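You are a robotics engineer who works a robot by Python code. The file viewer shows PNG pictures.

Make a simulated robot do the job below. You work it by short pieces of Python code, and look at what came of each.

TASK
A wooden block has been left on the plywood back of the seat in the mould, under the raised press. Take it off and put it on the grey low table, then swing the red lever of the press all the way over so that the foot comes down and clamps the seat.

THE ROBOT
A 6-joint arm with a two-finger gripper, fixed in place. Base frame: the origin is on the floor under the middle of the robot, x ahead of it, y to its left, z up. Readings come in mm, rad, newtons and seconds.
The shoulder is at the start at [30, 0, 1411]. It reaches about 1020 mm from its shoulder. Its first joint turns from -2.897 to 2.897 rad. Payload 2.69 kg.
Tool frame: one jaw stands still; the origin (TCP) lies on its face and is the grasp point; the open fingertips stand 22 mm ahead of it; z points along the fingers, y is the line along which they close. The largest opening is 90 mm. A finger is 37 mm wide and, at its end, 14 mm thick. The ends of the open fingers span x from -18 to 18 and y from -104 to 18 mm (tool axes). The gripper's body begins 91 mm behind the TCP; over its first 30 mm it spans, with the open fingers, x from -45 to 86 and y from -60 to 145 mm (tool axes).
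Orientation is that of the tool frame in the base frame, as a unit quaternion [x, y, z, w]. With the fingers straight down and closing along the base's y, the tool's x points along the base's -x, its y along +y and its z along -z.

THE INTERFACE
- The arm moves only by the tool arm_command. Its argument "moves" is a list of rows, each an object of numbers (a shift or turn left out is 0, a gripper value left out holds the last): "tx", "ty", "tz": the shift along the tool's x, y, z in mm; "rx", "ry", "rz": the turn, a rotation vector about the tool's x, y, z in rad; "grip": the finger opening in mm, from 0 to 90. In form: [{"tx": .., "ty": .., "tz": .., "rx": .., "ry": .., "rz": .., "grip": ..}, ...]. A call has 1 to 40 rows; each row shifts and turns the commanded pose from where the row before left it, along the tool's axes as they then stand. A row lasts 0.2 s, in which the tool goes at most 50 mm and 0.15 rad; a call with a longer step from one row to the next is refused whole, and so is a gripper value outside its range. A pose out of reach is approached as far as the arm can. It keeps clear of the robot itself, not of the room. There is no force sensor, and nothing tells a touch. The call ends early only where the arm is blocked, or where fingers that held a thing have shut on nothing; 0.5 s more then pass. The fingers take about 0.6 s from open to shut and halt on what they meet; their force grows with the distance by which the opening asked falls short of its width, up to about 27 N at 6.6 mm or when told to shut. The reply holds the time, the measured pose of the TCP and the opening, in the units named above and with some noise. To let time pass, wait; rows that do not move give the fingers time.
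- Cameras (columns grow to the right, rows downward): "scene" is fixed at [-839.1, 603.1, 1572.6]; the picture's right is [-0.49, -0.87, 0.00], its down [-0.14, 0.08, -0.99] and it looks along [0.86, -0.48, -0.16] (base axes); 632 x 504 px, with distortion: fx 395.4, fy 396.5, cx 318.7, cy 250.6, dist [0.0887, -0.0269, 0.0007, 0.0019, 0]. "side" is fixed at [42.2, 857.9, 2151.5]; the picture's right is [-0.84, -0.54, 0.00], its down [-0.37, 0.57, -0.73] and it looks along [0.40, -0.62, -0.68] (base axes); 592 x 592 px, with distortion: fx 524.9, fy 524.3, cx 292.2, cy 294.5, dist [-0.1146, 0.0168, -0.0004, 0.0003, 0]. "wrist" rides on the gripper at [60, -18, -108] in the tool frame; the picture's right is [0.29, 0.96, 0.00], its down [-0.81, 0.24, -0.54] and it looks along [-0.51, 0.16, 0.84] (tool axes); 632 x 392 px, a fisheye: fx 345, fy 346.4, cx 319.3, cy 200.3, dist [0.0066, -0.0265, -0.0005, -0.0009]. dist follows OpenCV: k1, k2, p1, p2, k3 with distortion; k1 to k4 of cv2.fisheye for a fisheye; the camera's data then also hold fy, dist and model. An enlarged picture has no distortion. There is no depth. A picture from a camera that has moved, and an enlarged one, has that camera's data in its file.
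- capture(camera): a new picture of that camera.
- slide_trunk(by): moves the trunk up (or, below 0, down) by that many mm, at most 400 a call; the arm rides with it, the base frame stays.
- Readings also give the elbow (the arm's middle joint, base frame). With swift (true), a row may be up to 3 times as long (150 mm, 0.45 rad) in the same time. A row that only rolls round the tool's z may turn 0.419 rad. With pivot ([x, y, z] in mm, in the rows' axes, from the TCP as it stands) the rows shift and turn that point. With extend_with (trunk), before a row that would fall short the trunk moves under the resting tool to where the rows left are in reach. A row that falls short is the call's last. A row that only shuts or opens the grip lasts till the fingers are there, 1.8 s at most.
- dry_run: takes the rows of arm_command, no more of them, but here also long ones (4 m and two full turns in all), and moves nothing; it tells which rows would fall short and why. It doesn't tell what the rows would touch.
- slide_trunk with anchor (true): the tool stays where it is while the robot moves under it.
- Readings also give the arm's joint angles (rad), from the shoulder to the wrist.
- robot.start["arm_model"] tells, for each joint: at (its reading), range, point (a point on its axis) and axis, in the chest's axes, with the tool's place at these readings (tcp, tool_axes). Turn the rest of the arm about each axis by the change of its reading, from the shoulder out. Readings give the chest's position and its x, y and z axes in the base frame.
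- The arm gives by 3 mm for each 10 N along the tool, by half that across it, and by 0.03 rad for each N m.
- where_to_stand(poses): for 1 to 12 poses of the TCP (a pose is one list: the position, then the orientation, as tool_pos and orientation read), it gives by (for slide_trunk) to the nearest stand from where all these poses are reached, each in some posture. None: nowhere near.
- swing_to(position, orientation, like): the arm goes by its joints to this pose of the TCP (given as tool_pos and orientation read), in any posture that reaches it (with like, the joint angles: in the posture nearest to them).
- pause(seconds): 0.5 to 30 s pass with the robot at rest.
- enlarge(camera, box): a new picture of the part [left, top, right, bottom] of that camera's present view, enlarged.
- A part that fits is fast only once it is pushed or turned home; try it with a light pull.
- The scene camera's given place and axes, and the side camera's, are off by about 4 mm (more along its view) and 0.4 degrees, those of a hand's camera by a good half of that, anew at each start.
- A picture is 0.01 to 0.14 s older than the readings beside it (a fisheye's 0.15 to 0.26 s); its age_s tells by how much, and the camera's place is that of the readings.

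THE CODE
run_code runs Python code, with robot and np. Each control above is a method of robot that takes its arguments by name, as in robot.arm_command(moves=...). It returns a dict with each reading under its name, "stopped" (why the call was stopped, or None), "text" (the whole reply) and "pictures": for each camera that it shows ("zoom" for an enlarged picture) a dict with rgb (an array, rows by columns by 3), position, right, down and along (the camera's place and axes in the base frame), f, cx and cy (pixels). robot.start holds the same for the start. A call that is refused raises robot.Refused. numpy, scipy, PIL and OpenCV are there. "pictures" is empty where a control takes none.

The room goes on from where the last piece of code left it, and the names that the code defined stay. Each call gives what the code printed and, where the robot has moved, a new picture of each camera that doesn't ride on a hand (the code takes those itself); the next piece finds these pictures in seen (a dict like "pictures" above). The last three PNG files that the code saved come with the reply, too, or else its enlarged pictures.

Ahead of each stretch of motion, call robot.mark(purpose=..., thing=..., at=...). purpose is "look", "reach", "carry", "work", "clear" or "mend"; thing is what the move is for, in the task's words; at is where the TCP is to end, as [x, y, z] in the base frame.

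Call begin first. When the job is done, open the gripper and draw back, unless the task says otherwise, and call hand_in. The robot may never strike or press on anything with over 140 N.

Request:
begin()

```text
The code runs in /workdir/runs/start0.
clock: 0.0
tool_pos: [346.7, -127.1, 1772.1]
orientation: [0.001, 1.0, 0.0, 0.0]
gripper_width: 90.0
joint angles: [0.38, -0.059, 0.0, 1.196, 0.0, 2.005, -0.38]
elbow: [45.5, -4.2, 1819.6]
trunk travel left (down, up): [-479.0, 61.0]
chest position: [2.4, -1.7, 1410.5]
chest axes: [[1.0, -0.0002, -0.0011], [0.0002, 1.0, 0.0008], [0.0011, -0.0008, 1.0]]
at 0 s; pictures: scene, side
```

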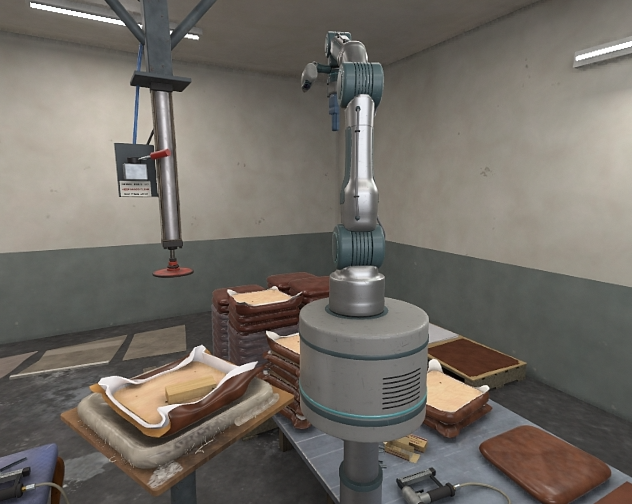

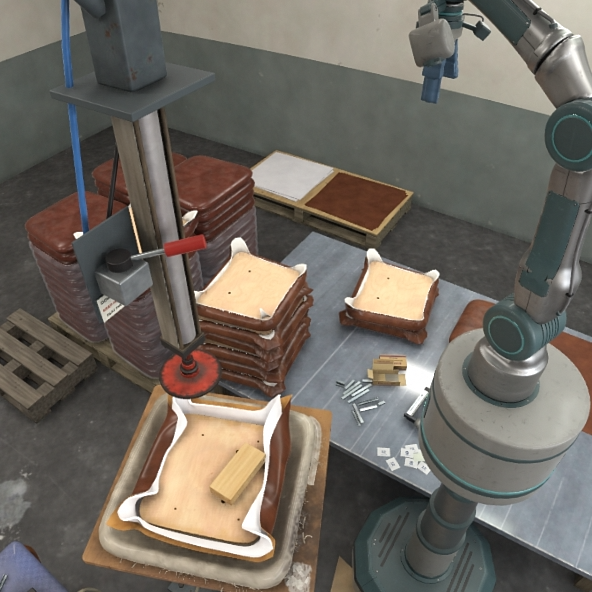

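```python
from PIL import Image
import cv2, json
print(robot.start.keys())
print(robot.start['arm_model'])
print({k:{a:b for a,b in v.items() if a!='rgb'} for k,v in robot.start['pictures'].items()})
Z={}
def zoom(name,cam,box):
    r=robot.enlarge(camera=cam,box=box)
    p=r['pictures']['zoom']; Z[name]=p
    Image.fromarray(p['rgb']).save(name+'.png')
    print(name,p['rgb'].shape,{a:b for a,b in p.items() if a!='rgb'})
    return p
zoom('sc_lever','scene',[100,125,190,205])
zoom('si_lever','side',[70,200,220,330])
zoom('si_block','side',[190,425,290,525]);
```

```text
dict_keys(['stopped', 'text', 'clock', 'tool_pos', 'orientation', 'gripper_width', 'joint angles', 'elbow', 'trunk travel left (down, up)', 'chest position', 'chest axes', 'pictures', 'arm_model'])
{'at': [0.38135, -0.05864, 0.0, 1.19503, 0.0, 2.00486, -0.38013], 'range': [[-2.86234, 2.86234], [-1.46608, 2.05949], [0.0, 0.0], [0.03491, 2.56563], [-2.86234, 2.86234], [-2.00713, 2.00713], [-3.00197, 3.00197]], 'point': [[28.6, 1.0, -172.5], [28.4, 1.1, 0.7], [21.6, 3.8, 122.1], [42.5, -4.4, 407.9], [127.8, -38.6, 494.3], [342.1, -124.5, 601.8], [342.2, -124.5, 531.8]], 'axis': [[0.0011, -0.0008, -1.0], [0.3721, 0.9282, -0.0003], [0.0, 0.0, 0.0], [0.3721, 0.9282, -0.0003], [0.8415, -0.3372, 0.4221], [0.3721, 0.9282, -0.0002], [0.0015, -0.0008, -1.0]], 'slides': [False, False, False, False, False, False, False], 'tcp': [342.4, -124.7, 363.8], 'tool_axes': [[-1.0, 0.0011, -0.0015], [0.0011, 1.0, -0.0008], [0.0015, -0.0008, -1.0]]}
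{'scene': {'position': array([-839.1,  603.1, 1572.6]), 'right': array([-0.4899, -0.8718,  0.    ]), 'down': array([-0.1413,  0.0794, -0.9868]), 'along': array([ 0.8603, -0.4834, -0.1621]), 'f': 395.4, 'cx': 318.7, 'cy': 250.6, 'fy': 396.5, 'dist': array([ 0.0887, -0.0269,  0.0007,  0.0019,  0.    ]), 'model': 'radial', 'age_s': 0.082}, 'wrist': {'position': array([ 286.7, -145.2, 1881.2]), 'right': array([-0.2853,  0.9585,  0.0016]), 'down': array([0.8085, 0.2398, 0.5373]), 'along': array([ 0.5146,  0.1547, -0.8434]), 'f': 345.0, 'cx': 319.3, 'cy': 200.3, 'fy': 346.4, 'dist': array([ 0.0066, -0.0265, -0.0005, -0.0009]), 'model': 'fisheye', 'age_s': 0.243}, 'side': {'position': array([  42.2,  857.9, 2151.5]), 'right': array([-0.8397, -0.543 ,  0.    ]), 'down': array([-0.3684,  0.5697, -0.7346]), 'along': array([ 0.3989, -0.6169, -0.6785]), 'f': 524.9, 'cx': 292.2, 'cy': 294.5, 'fy': 524.3, 'dist': array([-0.1146,  0.0168, -0.0004,  0.0003,  0.    ]), 'model': 'radial', 'age_s': 0.077}}
sc_lever (504, 632, 3) {'position': array([-839.1,  603.1, 1572.6]), 'right': array([-0.4899, -0.8718,  0.    ]), 'down': array([-0.1413,  0.0794, -0.9868]), 'along': array([ 0.8603, -0.4834, -0.1621]), 'f': 2527.8, 'cx': 1405.9, 'cy': 789.2, 'age_s': 0.067}
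si_lever (592, 592, 3) {'position': array([  42.2,  857.9, 2151.5]), 'right': array([-0.8397, -0.543 ,  0.    ]), 'down': array([-0.3684,  0.5697, -0.7346]), 'along': array([ 0.3989, -0.6169, -0.6785]), 'f': 1999.0, 'cx': 867.7, 'cy': 411.3, 'age_s': 0.084}
si_block (592, 592, 3) {'position': array([  42.2,  857.9, 2151.5]), 'right': array([-0.8397, -0.543 ,  0.    ]), 'down': array([-0.3684,  0.5697, -0.7346]), 'along': array([ 0.3989, -0.6169, -0.6785]), 'f': 2939.5, 'cx': 596.4, 'cy': -737.1, 'age_s': 0.089}
at 6 s; pictures: sc_lever.png, si_lever.png, si_block.png
```

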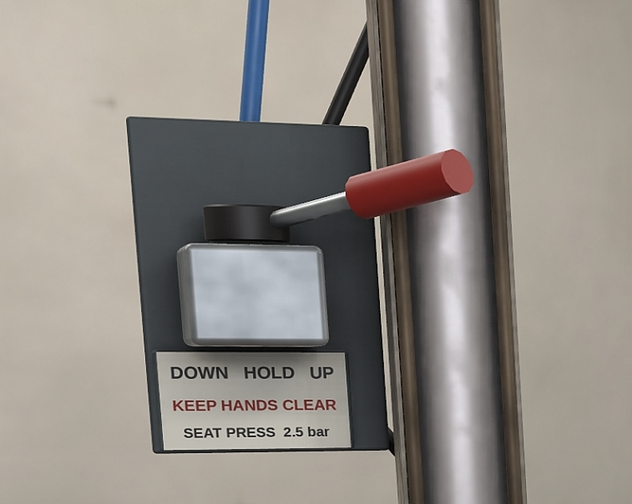

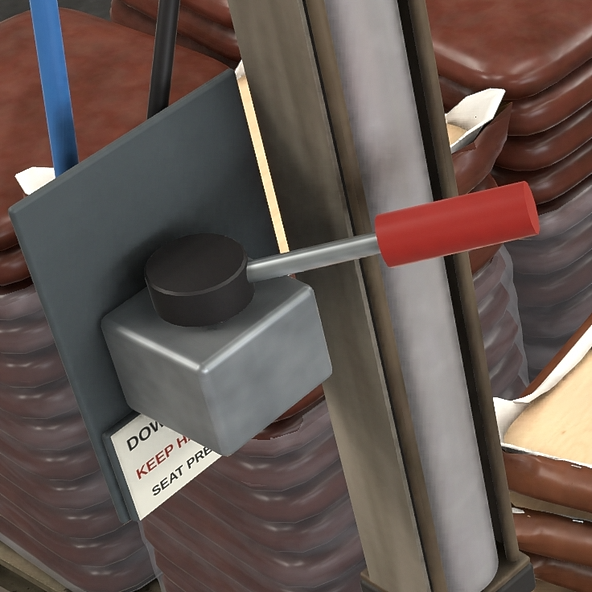

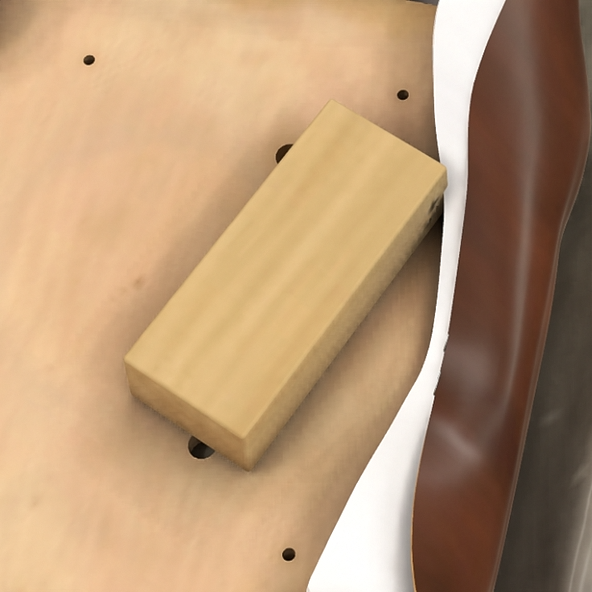

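```python
zoom('sc_block','scene',[145,355,240,425])
zoom('sc_seat','scene',[50,230,310,500])
zoom('sc_table','scene',[260,300,632,504]);
```

```text
sc_block (504, 632, 3) {'position': array([-839.1,  603.1, 1572.6]), 'right': array([-0.4899, -0.8718,  0.    ]), 'down': array([-0.1413,  0.0794, -0.9868]), 'along': array([ 0.8603, -0.4834, -0.1621]), 'f': 2682.9, 'cx': 1157.0, 'cy': -673.4, 'age_s': 0.095}
sc_seat (504, 632, 3) {'position': array([-839.1,  603.1, 1572.6]), 'right': array([-0.4899, -0.8718,  0.    ]), 'down': array([-0.1413,  0.0794, -0.9868]), 'along': array([ 0.8603, -0.4834, -0.1621]), 'f': 761.7, 'cx': 575.6, 'cy': 39.4, 'age_s': 0.071}
sc_table (504, 632, 3) {'position': array([-839.1,  603.1, 1572.6]), 'right': array([-0.4899, -0.8718,  0.    ]), 'down': array([-0.1413,  0.0794, -0.9868]), 'along': array([ 0.8603, -0.4834, -0.1621]), 'f': 698.8, 'cx': 103.3, 'cy': 66.8, 'age_s': 0.073}
at 11 s; pictures: sc_block.png, sc_seat.png, sc_table.png
```

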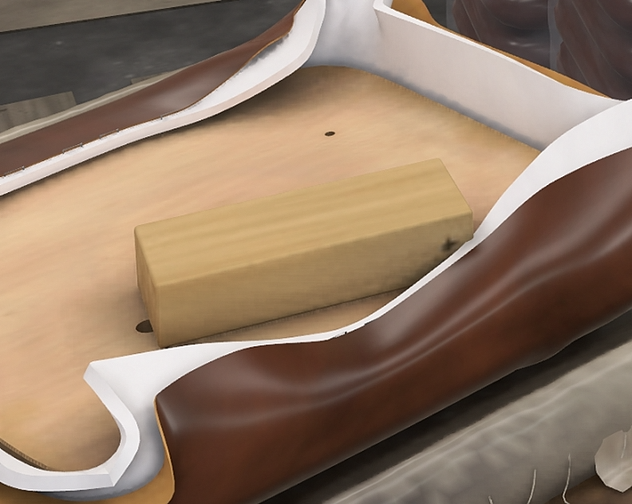

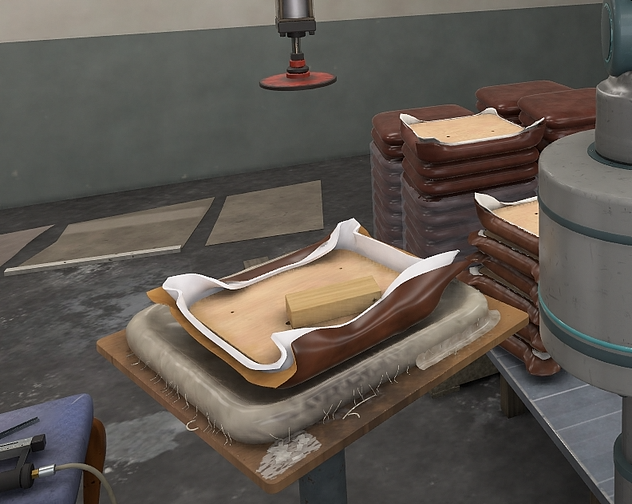

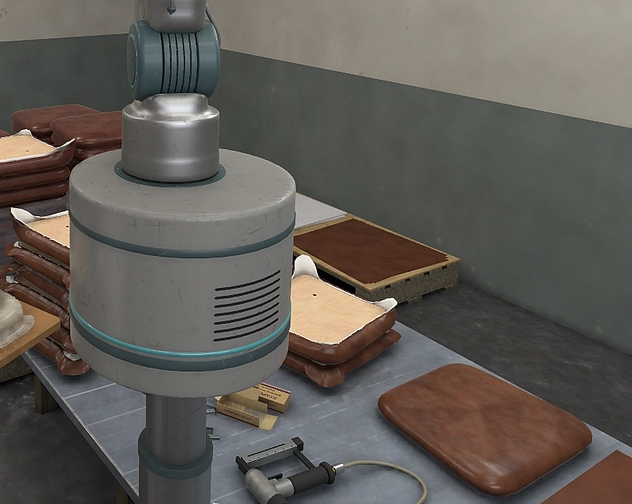

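```python
zoom('si_table','side',[270,220,520,490])
zoom('si_seat','side',[80,330,340,590])
def cap(name,cam='wrist'):
    r=robot.capture(camera=cam)
    p=r['pictures'][cam]; Z[name]=p
    Image.fromarray(p['rgb']).save(name+'.png')
    print(name,{a:b for a,b in p.items() if a in('position','right','down','along')})
    return p
cap('w0');
```

```text
si_table (592, 592, 3) {'position': array([  42.2,  857.9, 2151.5]), 'right': array([-0.8397, -0.543 ,  0.    ]), 'down': array([-0.3684,  0.5697, -0.7346]), 'along': array([ 0.3989, -0.6169, -0.6785]), 'f': 1109.7, 'cx': 69.4, 'cy': 161.3, 'age_s': 0.071}
si_seat (592, 592, 3) {'position': array([  42.2,  857.9, 2151.5]), 'right': array([-0.8397, -0.543 ,  0.    ]), 'down': array([-0.3684,  0.5697, -0.7346]), 'along': array([ 0.3989, -0.6169, -0.6785]), 'f': 1115.3, 'cx': 482.6, 'cy': -75.7, 'age_s': 0.073}
w0 {'position': array([ 287.2, -145.5, 1881.1]), 'right': array([-0.2855,  0.9584,  0.0026]), 'down': array([0.8091, 0.2395, 0.5365]), 'along': array([ 0.5136,  0.1553, -0.8439])}
at 13 s; pictures: si_table.png, si_seat.png, w0.png
```

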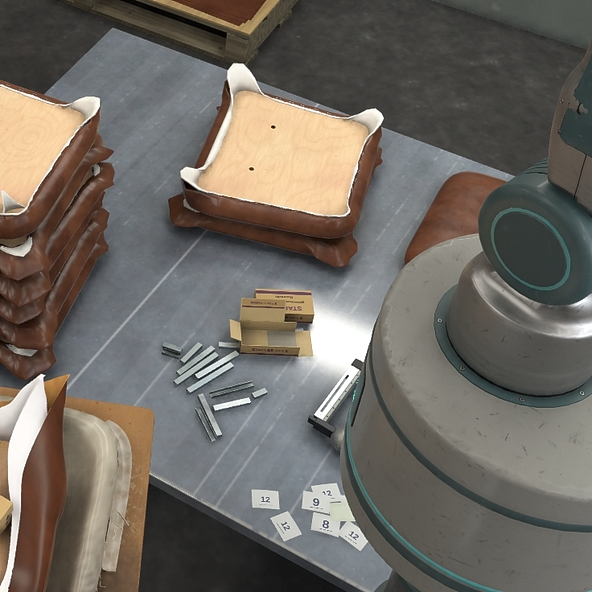

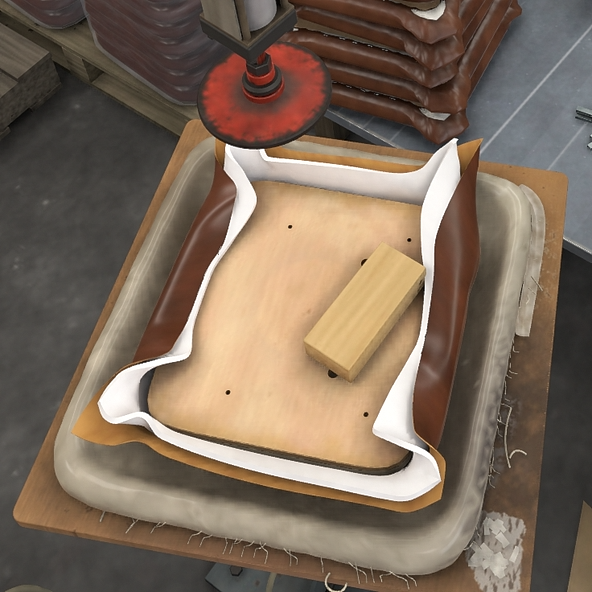

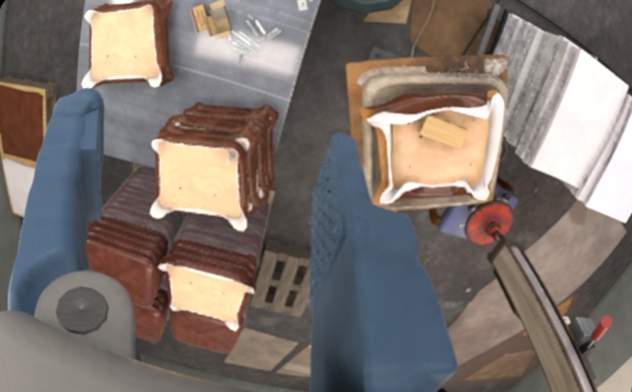

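```python
from scipy.spatial.transform import Rotation as Rot
np.set_printoptions(precision=3,suppress=True,linewidth=150)
Z['scene']=robot.start['pictures']['scene'];Z['side']=robot.start['pictures']['side']
def KK(p): return np.array([[p['f'],0,p['cx']],[0,p.get('fy',p['f']),p['cy']],[0,0,1.]])
def ray(p,uv):
    if isinstance(p,str):p=Z[p]
    u=np.array(uv,float).reshape(1,1,2)
    if p.get('model')=='fisheye': n=cv2.fisheye.undistortPoints(u,KK(p),np.array(p['dist'],float))[0,0]
    elif p.get('model')=='radial': n=cv2.undistortPoints(u,KK(p),np.array(p['dist'],float))[0,0]
    else: n=np.array([(uv[0]-p['cx'])/p['f'],(uv[1]-p['cy'])/p['f']])
    d=n[0]*p['right']+n[1]*p['down']+p['along']
    return np.array(p['position'],float),d/np.linalg.norm(d)
def proj(p,X):
    if isinstance(p,str):p=Z[p]
    X=np.atleast_2d(np.array(X,float))-p['position']
    c=np.stack([X@p['right'],X@p['down'],X@p['along']],1)
    if p.get('model')=='fisheye': return cv2.fisheye.projectPoints(c.reshape(-1,1,3),np.zeros(3),np.zeros(3),KK(p),np.array(p['dist'],float))[0].reshape(-1,2)
    d=np.array(p['dist'],float) if p.get('model')=='radial' else np.zeros(5)
    return cv2.projectPoints(c,np.zeros(3),np.zeros(3),KK(p),d)[0].reshape(-1,2)
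def tri(*obs):
    A=np.zeros((3,3));b=np.zeros(3);R=[ray(*o) for o in obs]
    for o,d in R:
        M=np.eye(3)-np.outer(d,d);A+=M;b+=M@o
    X=np.linalg.solve(A,b)
    return X,[round(float(np.linalg.norm(np.cross(X-o,d))),1) for o,d in R]
def atz(p,uv,z):
    o,d=ray(p,uv);return o+d*(z-o[2])/d[2]
B=[]
for n,a,b in [('A',(135,228),(125,358)),('B',(156,285),(245,438)),('C',(472,210),(447,169)),('D',(440,158),(333,99)),('Bb',(161,347),(250,471))]:
    X=tri(('sc_block',a),('si_block',b));print(n,X);B.append(X[0])
print('hole',tri(('sc_block',(329.5,133.5)),('si_block',(89,60))))
print('hole',tri(('sc_block',(146,326.5)),('si_block',(201,446))))
print('lever end',tri(('sc_lever',(457,172)),('si_lever',(532,208))))
print('lever red start',tri(('sc_lever',(358,197)),('si_lever',(382,241))))
print('hub top',tri(('sc_lever',(246,208)),('si_lever',(196,263))))
print('foot',tri(('sc_seat',(298,80)),('si_seat',(264,93))))
print('board corners',tri(('sc_seat',(529,314)),('si_seat',(568,173))),tri(('sc_seat',(97,342)),('si_seat',(14,517))))
print('staple box', tri(('sc_table',(272,430)),('si_table',(313,356))))
print('gun',tri(('sc_table',(299,439)),('si_table',(358,361))))
for i in range(4):print(np.linalg.norm(B[i]-B[(i+1)%4]))
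print(proj('w0',B))
```

```text
A (array([574.589, 429.087, 873.485]), [2.4, 2.4])
B (array([504.805, 429.643, 875.01 ]), [2.4, 2.4])
C (array([505.879, 269.994, 873.546]), [3.4, 3.4])
D (array([574.829, 269.106, 872.998]), [3.3, 3.3])
Bb (array([505.885, 429.084, 840.464]), [2.4, 2.4])
hole (array([706.857, 302.434, 838.936]), [3.8, 3.8])
hole (array([532.235, 431.979, 839.52 ]), [2.2, 2.2])
lever end (array([ 504.986,  387.006, 1668.884]), [3.2, 3.2])
lever red start (array([ 551.106,  427.215, 1658.562]), [2.8, 2.8])
hub top (array([ 607.727,  474.331, 1654.742]), [3.3, 3.3])
foot (array([ 610.481,  379.546, 1269.18 ]), [3.7, 3.7])
board corners (array([455.499, -14.266, 772.94 ]), [2.0, 2.0]) (array([758.576, 744.062, 775.658]), [3.2, 3.2])
staple box (array([ 377.95 , -577.826,  340.899]), [7.3, 7.3])
gun (array([ 292.874, -589.606,  369.029]), [4.8, 4.8])
69.80273409173697
159.659843202607
68.9575530533313
159.98140195102482
[[458.079 149.336]
 [467.084 131.379]
 [425.441 115.816]
 [416.875 134.856]
 [463.061 127.837]]
at 13 s; pictures: none, as the robot has not moved
```

```python
zoom('w_table','wrist',[170,0,330,120])
zoom('si_tab2','side',[320,340,440,480])
zoom('sc_tab2','scene',[370,415,470,504]);
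```

```text
w_table (632, 632, 3) {'position': array([ 287.2, -145.5, 1881.1]), 'right': array([-0.285,  0.958,  0.003]), 'down': array([0.809, 0.24 , 0.536]), 'along': array([ 0.514,  0.155, -0.844]), 'f': 1117.4, 'cx': 592.9, 'cy': 844.0, 'age_s': 0.249}
si_tab2 (592, 592, 3) {'position': array([  42.2,  857.9, 2151.5]), 'right': array([-0.84 , -0.543,  0.   ]), 'down': array([-0.368,  0.57 , -0.735]), 'along': array([ 0.399, -0.617, -0.678]), 'f': 2147.7, 'cx': -70.7, 'cy': -186.9, 'age_s': 0.075}
sc_tab2 (504, 632, 3) {'position': array([-839.1,  603.1, 1572.6]), 'right': array([-0.49 , -0.872,  0.   ]), 'down': array([-0.141,  0.079, -0.987]), 'along': array([ 0.86 , -0.483, -0.162]), 'f': 2346.1, 'cx': -267.4, 'cy': -947.4, 'age_s': 0.069}
at 18 s; pictures: w_table.png, si_tab2.png, sc_tab2.png
```

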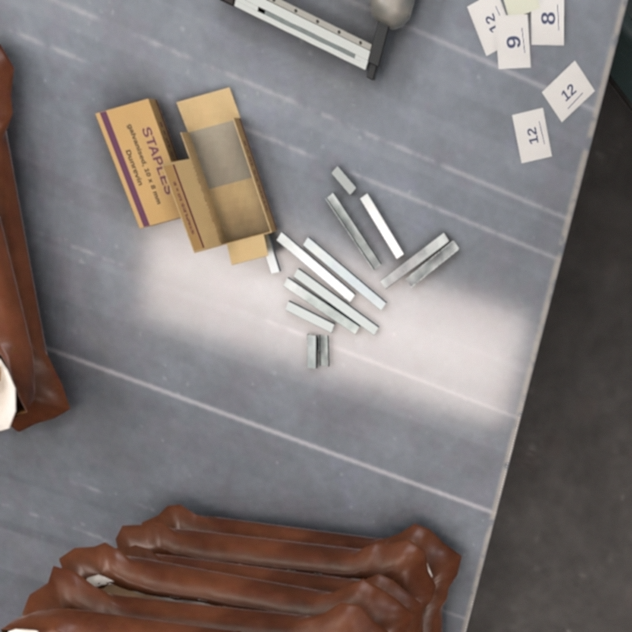

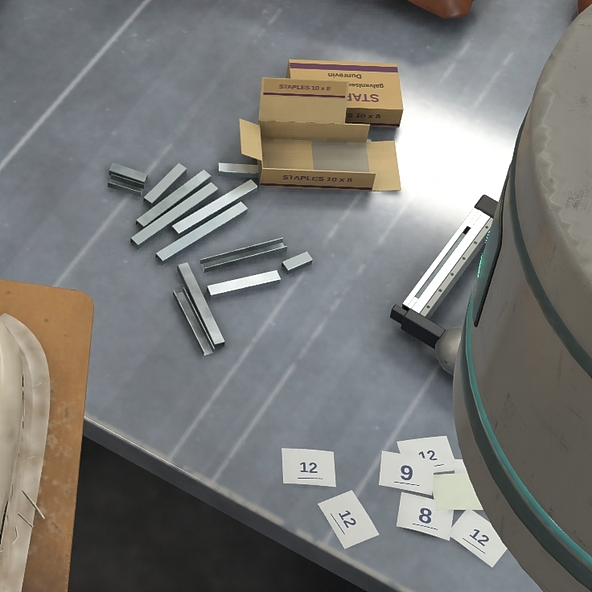

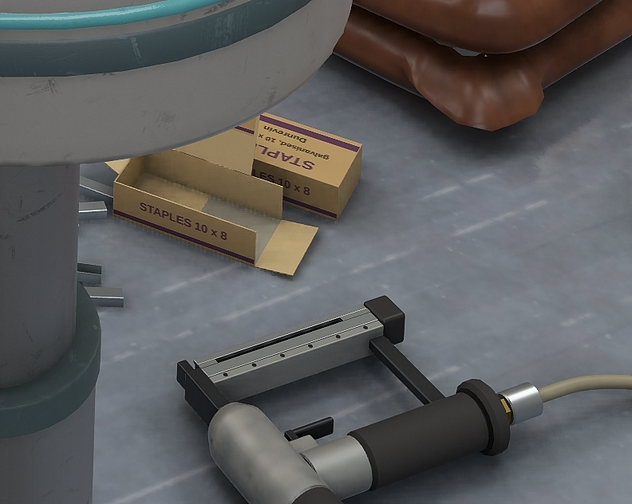

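```python
print(tri(('w_table',(532,136)),('si_tab2',(309,467))))
print(tri(('w_table',(569,91)),('si_tab2',(348,519))))
print(tri(('w_table',(514,42)),('si_tab2',(406,473))))
print('flap',tri(('w_table',(231,88)),('si_tab2',(401,190)),('sc_tab2',(293,276))))
print('flap',tri(('w_table',(177,102)),('si_tab2',(395,141)),('sc_tab2',(319,227))))
print('box',tri(('w_table',(96,113)),('si_tab2',(397,63)),('sc_tab2',(362,146))))
print('boxbot',tri(('si_tab2',(372,191)),('sc_tab2',(255,266))))
print('boxbot',tri(('si_tab2',(261,187)),('sc_tab2',(113,214))))
def topdown(p,z,x0,x1,y0,y1,s=1.0,grid=100):
    if isinstance(p,str):p=Z[p]
    xs=np.arange(x1,x0,-s);ys=np.arange(y1,y0,-s)
    X,Y=np.meshgrid(xs,ys,indexing='ij')
    uv=proj(p,np.stack([X.ravel(),Y.ravel(),np.full(X.size,z)],1)).astype(np.float32).reshape(*X.shape,2)
    im=cv2.remap(p['rgb'],uv[...,0],uv[...,1],cv2.INTER_CUBIC)
    for x in range(int(np.ceil(x0/grid))*grid,x1,grid):
        r=int((x1-x)/s);cv2.line(im,(0,r),(im.shape[1],r),(0,255,0),1);cv2.putText(im,str(x),(2,r-2),0,0.4,(255,255,0),1)
    for y in range(int(np.ceil(y0/grid))*grid,y1,grid):
        c=int((y1-y)/s);cv2.line(im,(c,0),(c,im.shape[0]),(0,255,0),1);cv2.putText(im,str(y),(c+2,12),0,0.4,(255,255,0),1)
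    return im
Image.fromarray(np.hstack([topdown('w0',340,100,1000,-1000,0,1.5),topdown('side',340,100,1000,-1000,0,1.5)])).save('td.png')
zoom('w_seat','wrist',[350,60,520,220]);
```

```text
(array([ 311.551, -206.654,  372.534]), [3.4, 3.4])
(array([ 258.983, -177.743,  374.135]), [3.8, 3.8])
(array([ 233.489, -247.639,  375.819]), [3.9, 3.9])
flap (array([ 364.208, -551.508,  362.495]), [7.7, 9.8, 10.0])
flap (array([ 395.355, -607.53 ,  363.433]), [7.3, 10.0, 9.7])
box (array([ 431.112, -686.929,  386.048]), [8.1, 11.0, 9.3])
boxbot (array([ 403.294, -558.575,  338.647]), [4.6, 4.6])
boxbot (array([ 502.057, -496.952,  343.201]), [4.7, 4.7])
w_seat (632, 632, 3) {'position': array([ 287.2, -145.5, 1881.1]), 'right': array([-0.285,  0.958,  0.003]), 'down': array([0.809, 0.239, 0.536]), 'along': array([ 0.514,  0.155, -0.844]), 'f': 1022.9, 'cx': -91.5, 'cy': 534.7, 'age_s': 0.247}
at 22 s; pictures: td.png, w_seat.png
```

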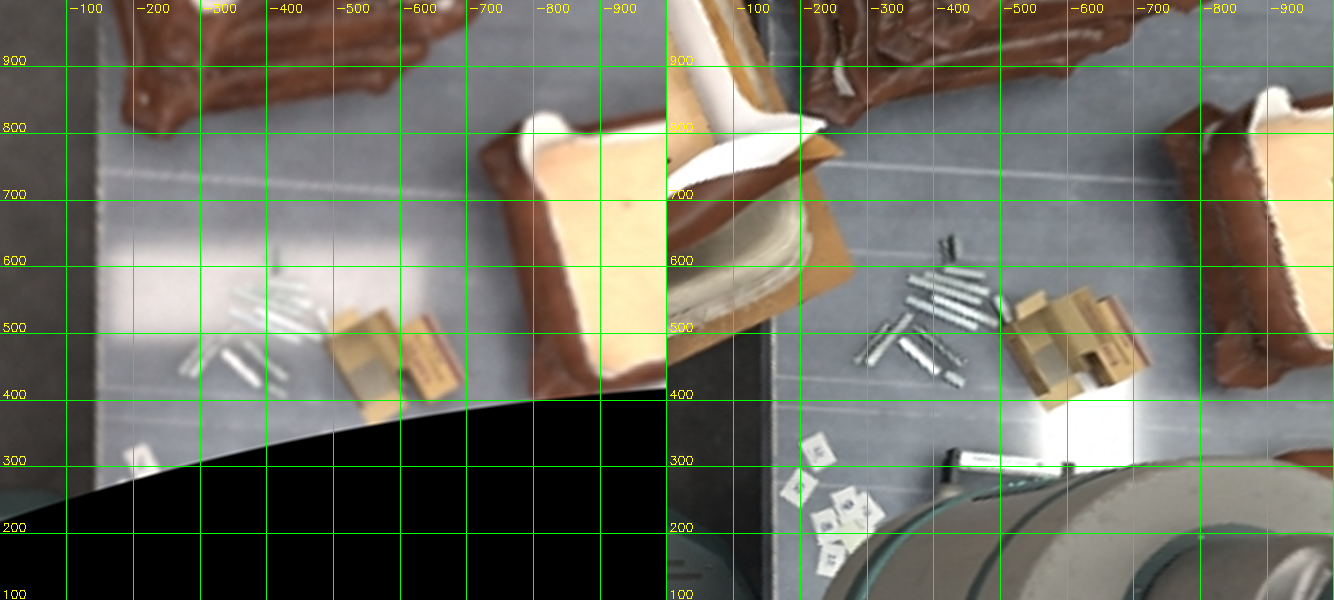

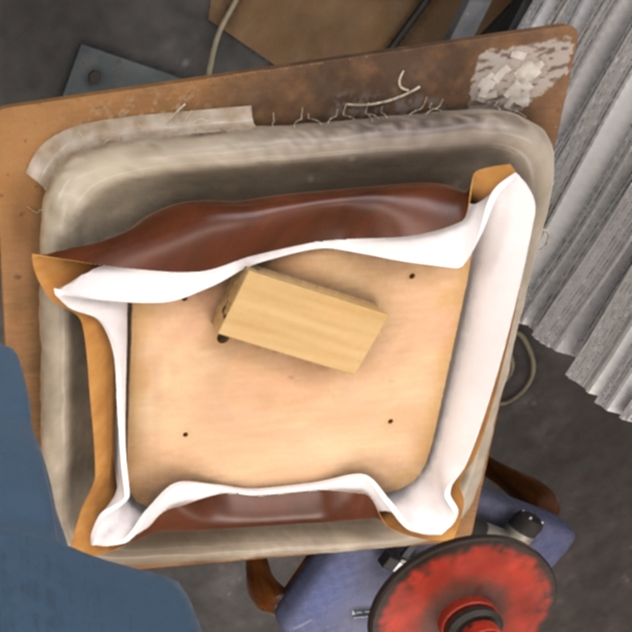

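```python
from scipy.optimize import least_squares
OBS={
'A':[('sc_block',(135,228)),('si_block',(125,358)),('w_seat',(356,373))],
'B':[('sc_block',(156,285)),('si_block',(245,438)),('w_seat',(387,315))],
'C':[('sc_block',(472,210)),('si_block',(447,169)),('w_seat',(247,270))],
'D':[('sc_block',(440,158)),('si_block',(333,99)),('w_seat',(218,331))],
'Bb':[('sc_block',(161,347)),('si_block',(250,471))],
'h1':[('sc_block',(329.5,133.5)),('si_block',(89,60)),('w_seat',(185.5,434.5))],
'h2':[('si_block',(288.5,554)),('w_seat',(412,275.5))],
'h3':[('si_seat',(228,392)),('w_seat',(390.5,421))],
'lev_end':[('sc_lever',(457,172)),('si_lever',(532,208))],
'hub':[('sc_lever',(246,208)),('si_lever',(196,263))],
't1':[('w_table',(532,136)),('si_tab2',(309,467))],
't2':[('w_table',(569,91)),('si_tab2',(348,519))],
't3':[('w_table',(514,42)),('si_tab2',(406,473))],
'f1':[('w_table',(231,88)),('si_tab2',(401,190)),('sc_tab2',(293,276))],
'f2':[('w_table',(177,102)),('si_tab2',(395,141)),('sc_tab2',(319,227))],
'bx':[('w_table',(96,113)),('si_tab2',(397,63)),('sc_tab2',(362,146))],
'bb1':[('si_tab2',(372,191)),('sc_tab2',(255,266))],
'bb2':[('si_tab2',(261,187)),('sc_tab2',(113,214))],
}
PLANES=[['t1','t2','t3','bb1','bb2'],['A','B','C','D'],['h1','h2','h3','Bb']]
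def camof(n): return 0 if n.startswith('sc') else 1 if n.startswith('si') else 2
def corr(n,th,p=None):
    p=dict(Z[n] if p is None else p);t=th[6*camof(n):6*camof(n)+6]
    R=np.stack([p['right'],p['down'],p['along']],1)
    p['position']=p['position']+R@t[:3]
    R=R@Rot.from_rotvec(t[3:]).as_matrix()
    p['right'],p['down'],p['along']=R.T
    return p
def BA():
    names=list(OBS)
    X0=np.array([tri(*OBS[n])[0] for n in names])
    sig=np.array([3,3,5,.005,.005,.005]*2+[1.7,1.7,2.5,.003,.003,.003])
    def res(v):
        th=v[:18]*sig;X=v[18:].reshape(-1,3);r=list(v[:18]);C={}
        for n,x in zip(names,X):
            for im,uv in OBS[n]:
                if im not in C:C[im]=corr(im,th)
                p=C[im]
                s=1.5 if camof(im)<2 else np.hypot(1.2,p['f']*0.0012)
                r+=list((proj(p,x)[0]-uv)/s)
        for pl in PLANES:
            z=np.array([X[names.index(n),2] for n in pl]);r+=list((z-z.mean())/1.0)
        return np.array(r)
    s=least_squares(res,np.r_[np.zeros(18),X0.ravel()])
    cov=np.linalg.inv(s.jac.T@s.jac);sd=np.sqrt(np.diag(cov))[18:].reshape(-1,3)
    print('cost',2*s.cost,len(s.fun)-len(s.x),s.x[:18])
    P=dict(zip(names,s.x[18:].reshape(-1,3)))
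    for n,d in zip(names,sd):print(n,P[n].round(1),d.round(1))
    return s.x[:18]*sig,P
TH,P=BA()
def quat(yaw,tilt=None):
    R=Rot.from_euler('z',yaw,degrees=True)*Rot.from_quat([0,1,0,0])
    if tilt is not None:R=Rot.from_rotvec(tilt)*R
    return R.as_quat()
for pose in [[*[505,370,865],*quat(90)],[*[575,370,865],*quat(-90)],[*[600,-230,380],*quat(0)],[*[560,-230,380],*quat(-90)],[*[700,-550,380],*quat(-90)]]:
    print(np.round(pose,2),robot.where_to_stand(poses=[[float(a) for a in pose]])['text'])
```

```text
cost 15.822657108874106 47 [ 0.03   0.586  0.659 -0.434 -0.71   0.372 -0.359 -0.287 -0.389 -0.583  1.193  0.985  0.088 -0.173 -0.431  0.433  0.032 -1.034]
A [567.4 433.  875.8] [3.8 3.2 4.9]
B [499.2 433.1 876. ] [3.6 3.2 4.8]
C [498.4 274.7 875.7] [3.6 3.1 4.9]
D [566.4 274.1 875.7] [3.8 3.2 4.9]
Bb [499.5 432.9 842.3] [3.7 3.2 5. ]
h1 [697.9 307.1 842. ] [4.3 3.4 5.2]
h2 [462.1 453.7 842.2] [3.6 3.2 5.2]
h3 [616.3 520.7 842.2] [4.2 3.7 5.2]
lev_end [ 501.9  387.8 1666.5] [3.2 2.8 2.7]
hub [ 605.2  474.8 1652.5] [3.6 2.9 2.9]
t1 [ 305.9 -210.9  357.9] [4.4 4.7 9.2]
t2 [ 253.2 -182.2  357.9] [4.3 4.6 9.2]
t3 [ 227.3 -253.3  357.9] [4.2 4.8 9.2]
f1 [ 360.  -549.5  359.7] [4.8 6.1 9.6]
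f2 [ 390.9 -604.8  361.3] [5.  6.4 9.7]
bx [ 426.8 -684.3  383.5] [5.1 6.9 9.9]
bb1 [ 385.  -534.3  357.7] [4.9 6.  9.2]
bb2 [ 485.1 -477.   358.1] [5.2 5.8 9.2]
[505.   370.   865.    -0.71   0.71   0.     0.  ] by: -200.0
[575.   370.   865.     0.71   0.71   0.     0.  ] by: -300.0
[ 600. -230.  380.    0.    1.    0.    0.] by: -400.0
[ 560.   -230.    380.      0.71    0.71    0.      0.  ] by: -400.0
[ 700.   -550.    380.      0.71    0.71    0.      0.  ] by: None
at 28 s; pictures: scene, side
```

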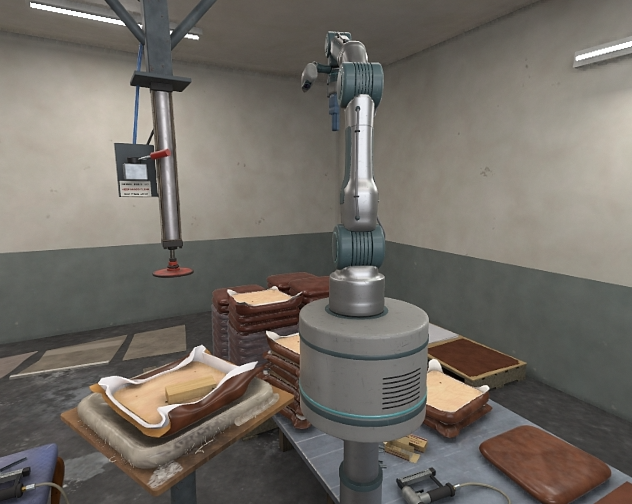

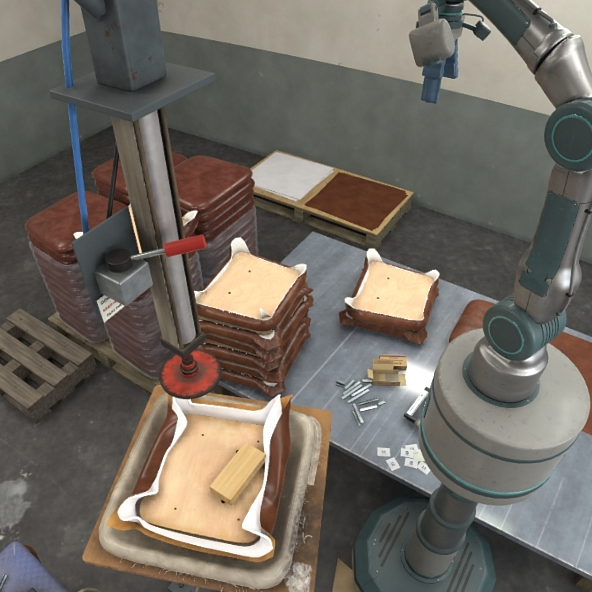

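```python
zoom('sc_wrist','scene',[280,20,400,140])
zoom('si_wrist','side',[390,0,592,180])
zoom('sc_foot','scene',[135,225,210,290])
Cc=lambda n:corr(n,TH)
print(proj(Cc('sc_wrist'),[[346.7,-127.1,1772.1],[346.7,-127.1,1750.1],[346.7,-127.1,2010],[346.7,-127.1,2060]]))
print(proj(Cc('si_wrist'),[[346.7,-127.1,1772.1],[346.7,-127.1,1750.1]]))
print(proj(Z['si_wrist'],[[346.7,-127.1,1772.1],[346.7,-127.1,1750.1]]))
o,d=ray(Cc('scene'),(365,441))
for r in (150,170,190):
    t=(np.hypot(*o[:2])-r)/np.hypot(*d[:2]);print(r,o+t*d)
for uv in [(299,350),(429,350)]:
    o,d=ray(Cc('scene'),uv);print('drum r',abs(o[0]*d[1]-o[1]*d[0])/np.hypot(*d[:2]))
```

```text
sc_wrist (504, 632, 3) {'position': array([-839.1,  603.1, 1572.6]), 'right': array([-0.49 , -0.872,  0.   ]), 'down': array([-0.141,  0.079, -0.987]), 'along': array([ 0.86 , -0.483, -0.162]), 'f': 1731.6, 'cx': 224.3, 'cy': 982.5, 'age_s': 0.073}
si_wrist (592, 592, 3) {'position': array([  42.2,  857.9, 2151.5]), 'right': array([-0.84 , -0.543,  0.   ]), 'down': array([-0.368,  0.57 , -0.735]), 'along': array([ 0.399, -0.617, -0.678]), 'f': 1377.6, 'cx': -259.1, 'cy': 859.3, 'age_s': 0.09}
sc_foot (504, 632, 3) {'position': array([-839.1,  603.1, 1572.6]), 'right': array([-0.49 , -0.872,  0.   ]), 'down': array([-0.141,  0.079, -0.987]), 'along': array([ 0.86 , -0.483, -0.162]), 'f': 3096.7, 'cx': 1447.8, 'cy': 198.7, 'age_s': 0.091}
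[[301.435 428.996]
 [301.296 458.533]
 [302.992  99.085]
 [303.332  27.203]]
[[120.338 304.897]
 [114.665 335.282]]
[[130.729 308.244]
 [124.918 338.689]]
150 [-126.303   81.345  966.301]
170 [-142.437   93.163  980.023]
190 [-158.572  104.981  993.745]
drum r 172.50927292381763
drum r 171.69155345186746
at 33 s; pictures: sc_wrist.png, si_wrist.png, sc_foot.png
```

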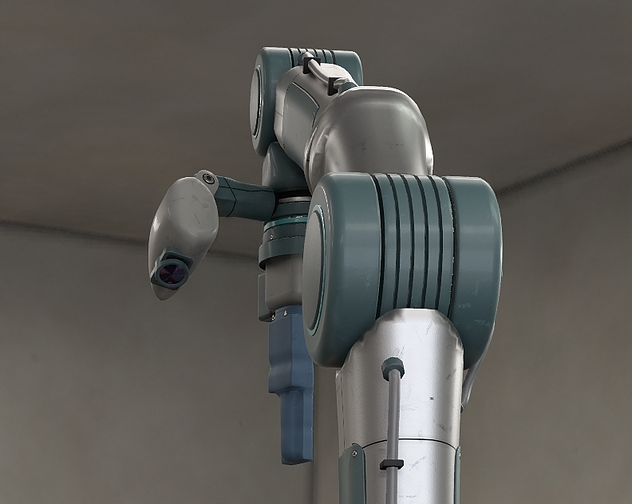

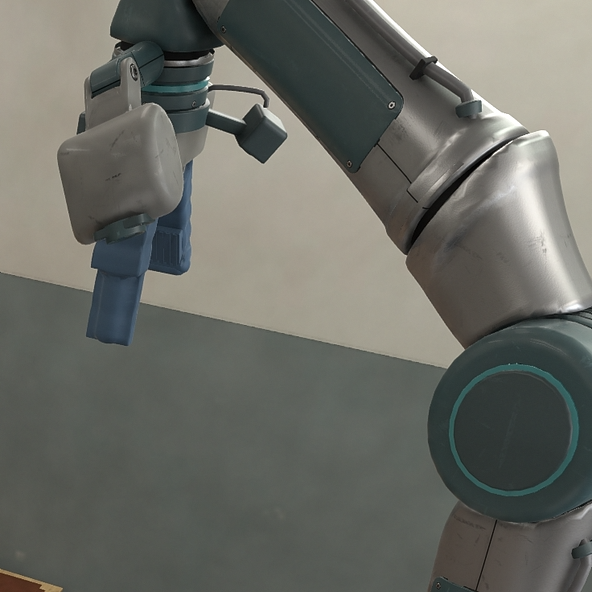

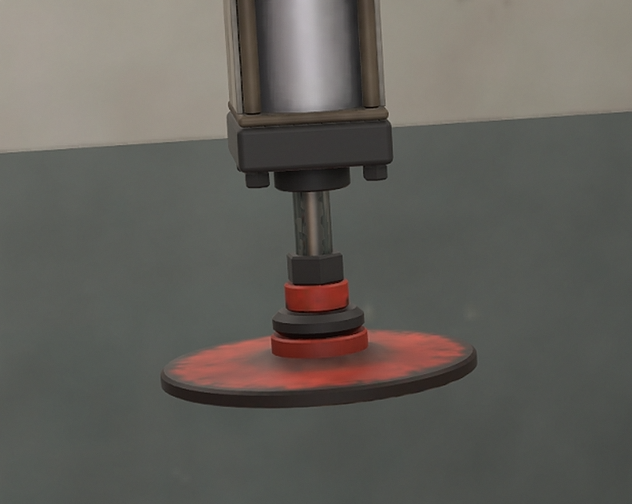

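```python
T=lambda *o:tri(*[(Cc(n),uv) for n,uv in o])
print('flap corner',T(('sc_seat',(459,251)),('si_seat',(456,140)),('w_seat',(55,291))))
print('flap corner2',T(('sc_seat',(272,336)),('si_seat',(374,430)),('w_seat',(462,267))))
print('flap mid',T(('sc_block',(352,330)),('si_block',(440,370)),('w_seat',(335,240))))
print('foot',T(('sc_foot',(319,365)),('si_seat',(264,95))))
for uv in [(247,266),(290,252),(340,251),(400,258)]: print(atz(Cc('w_seat'),uv,870))
Image.fromarray(np.hstack([topdown(Cc('w_seat'),872,400,700,200,500,0.5,50),topdown(Cc('w_table'),358,300,900,-650,-50,1,100)])).save('td.png')
ST={}
def upd(r):
    ST['p']=np.array(r['tool_pos'],float);ST['R']=Rot.from_quat(r['orientation']);ST['r']=r
    print(r['stopped'],'|',r['clock'],r['tool_pos'],r['orientation'],r['gripper_width'],r['joint angles'],r['elbow'],r['trunk travel left (down, up)'])
    return r
from scipy.interpolate import PchipInterpolator, CubicSpline
from scipy.spatial.transform import Slerp
def path(wps,step=40,ang=0.12,ease=2):
    # wps: list of (pos,Rot), first is the present pose; smooth path, eased at both ends
    Pp=np.array([w[0] for w in wps],float);Rs=Rot.concatenate([w[1] for w in wps])
    c=[max(np.linalg.norm(Pp[i+1]-Pp[i])/step,(Rs[i].inv()*Rs[i+1]).magnitude()/ang,1e-3) for i in range(len(Pp)-1)]
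    s=np.r_[0,np.cumsum(c)];f=PchipInterpolator(s,Pp);sl=Slerp(s,Rs)
    n=1
    while True:
        w=np.array([min(1,(i+1)/(ease+1),(n-i)/(ease+1)) for i in range(n)])
        if w.sum()>=s[-1]:break
        n+=1
    t=np.minimum(np.cumsum(w)/w.sum()*s[-1],s[-1])
    return [(Pp[0],Rs[0])]+[(f(a),sl(a)) for a in t]
def rows(poses,grip=None):
    out=[]
    for (p0,R0),(p1,R1) in zip(poses[:-1],poses[1:]):
        d=R0.inv().apply(np.array(p1)-p0);v=(R0.inv()*R1).as_rotvec()
        out.append(dict(zip(['tx','ty','tz','rx','ry','rz'],[float(a) for a in (*d,*v)])))
    if grip is not None: out[0]['grip']=grip
    return out
def mx(rw): return len(rw),max(np.linalg.norm([r.get(k,0) for k in('tx','ty','tz')]) for r in rw),max(np.linalg.norm([r.get(k,0) for k in('rx','ry','rz')]) for r in rw)
RY=lambda yaw:Rot.from_quat(quat(yaw))
print(robot.where_to_stand(poses=[[495,367,868,*map(float,quat(90))],[620,-215,380,*map(float,quat(0))],[450,-150,1000,*map(float,quat(20))]])['text'])
```

```text
flap corner (array([571.86 ,  94.488, 882.875]), [1.1, 0.5, 1.1])
flap corner2 (array([432.934, 474.898, 877.245]), [1.3, 1.2, 2.1])
flap mid (array([449.885, 351.18 , 854.074]), [2.3, 0.6, 1.8])
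foot (array([ 603.986,  382.774, 1267.787]), [1.1, 1.1])
[496.685 273.811 870.   ]
[471.502 308.398 870.   ]
[456.255 355.655 870.   ]
[445.27  416.715 870.   ]
by: -400.0
at 38 s; pictures: scene, side, td.png
```

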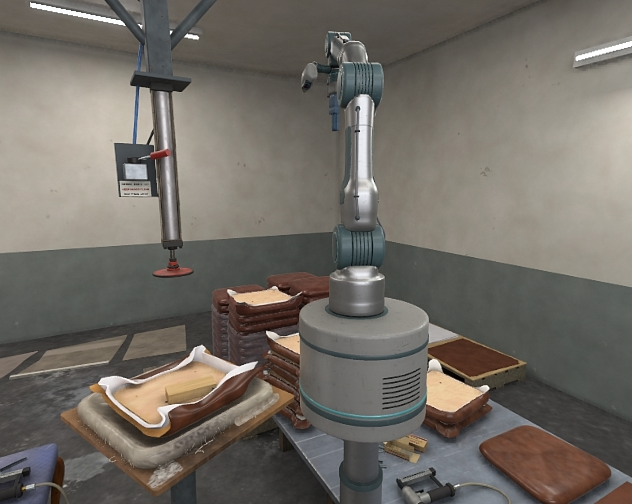

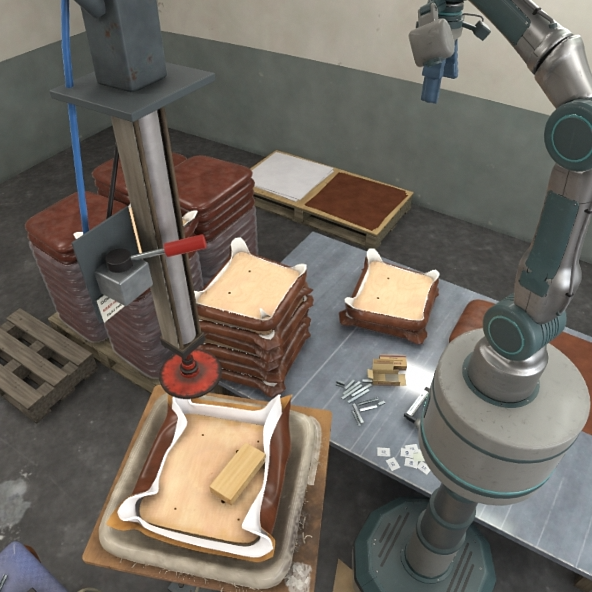

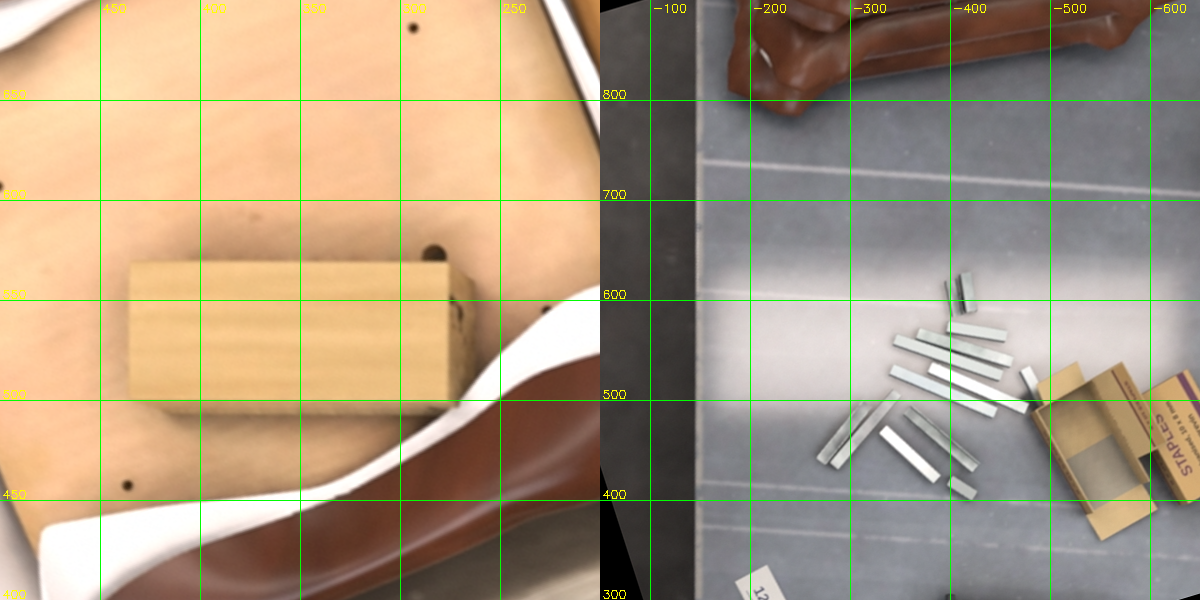

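```python
robot.mark(purpose='reach',thing='wooden block',at=[494,357,870])
upd(robot.slide_trunk(by=-400))
ps=path([(ST['p'],ST['R']),([410,90,1130],RY(45)),([455,260,995],RY(80)),([485,345,945],RY(90))],step=44)
rw=rows(ps);print(mx(rw))
d=robot.dry_run(moves=rw);print(d['text']);print({k:v for k,v in d.items() if k not in('text','pictures')})
```

```text
None | 43.9 [346.9, -127.4, 1372.9] [0.001, 1.0, 0.001, -0.001] 90.0 [0.382, -0.058, 0.0, 1.194, 0.0, 2.007, -0.38] [45.4, -5.1, 1415.8] [-79.0, 461.0]
(17, np.float64(44.4543309846999), np.float64(0.11983506454889606))
every row is in reach
{'stopped': None, 'every row is in reach': ''}
at 45 s; pictures: scene, side
```

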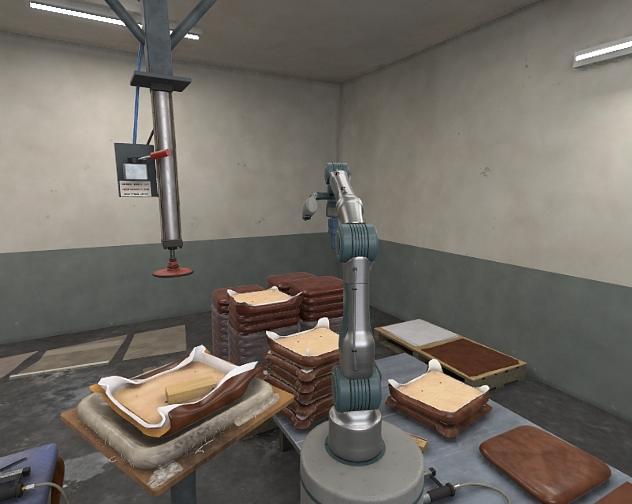

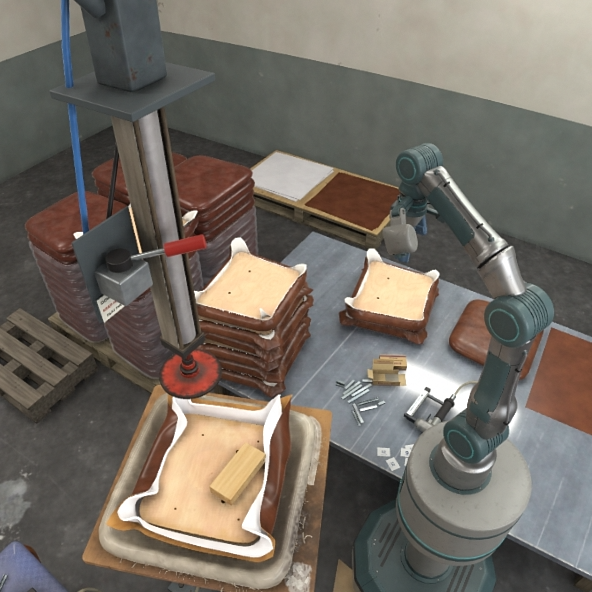

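```python
zoom('w_table1','wrist',[130,0,320,140])
zoom('w_seat1','wrist',[440,90,610,260])
upd(robot.arm_command(moves=rw))
cap('w2');
```

```text
w_table1 (632, 632, 3) {'position': array([ 285.9, -145.9, 1481.5]), 'right': array([-0.285,  0.959,  0.   ]), 'down': array([0.81 , 0.241, 0.534]), 'along': array([ 0.512,  0.152, -0.845]), 'f': 884.1, 'cx': 629.9, 'cy': 725.4, 'age_s': 0.231}
w_seat1 (632, 632, 3) {'position': array([ 285.9, -145.9, 1481.4]), 'right': array([-0.285,  0.959,  0.   ]), 'down': array([0.81 , 0.241, 0.534]), 'along': array([ 0.512,  0.152, -0.845]), 'f': 747.3, 'cx': -273.2, 'cy': 398.3, 'age_s': 0.234}
None | 54.6 [485.2, 345.3, 947.9] [0.708, -0.706, 0.002, 0.001] 90.0 [-0.653, 0.499, 0.0, 1.618, -0.007, 1.023, -0.916] [210.6, 139.2, 1347.1] [-79.0, 461.0]
w2 {'position': array([ 503.5,  287. , 1056.7]), 'right': array([-0.957, -0.291,  0.001]), 'down': array([-0.246,  0.811,  0.531]), 'along': array([-0.155,  0.508, -0.847])}
at 55 s; pictures: scene, side, w_table1.png, w_seat1.png, w2.png
```

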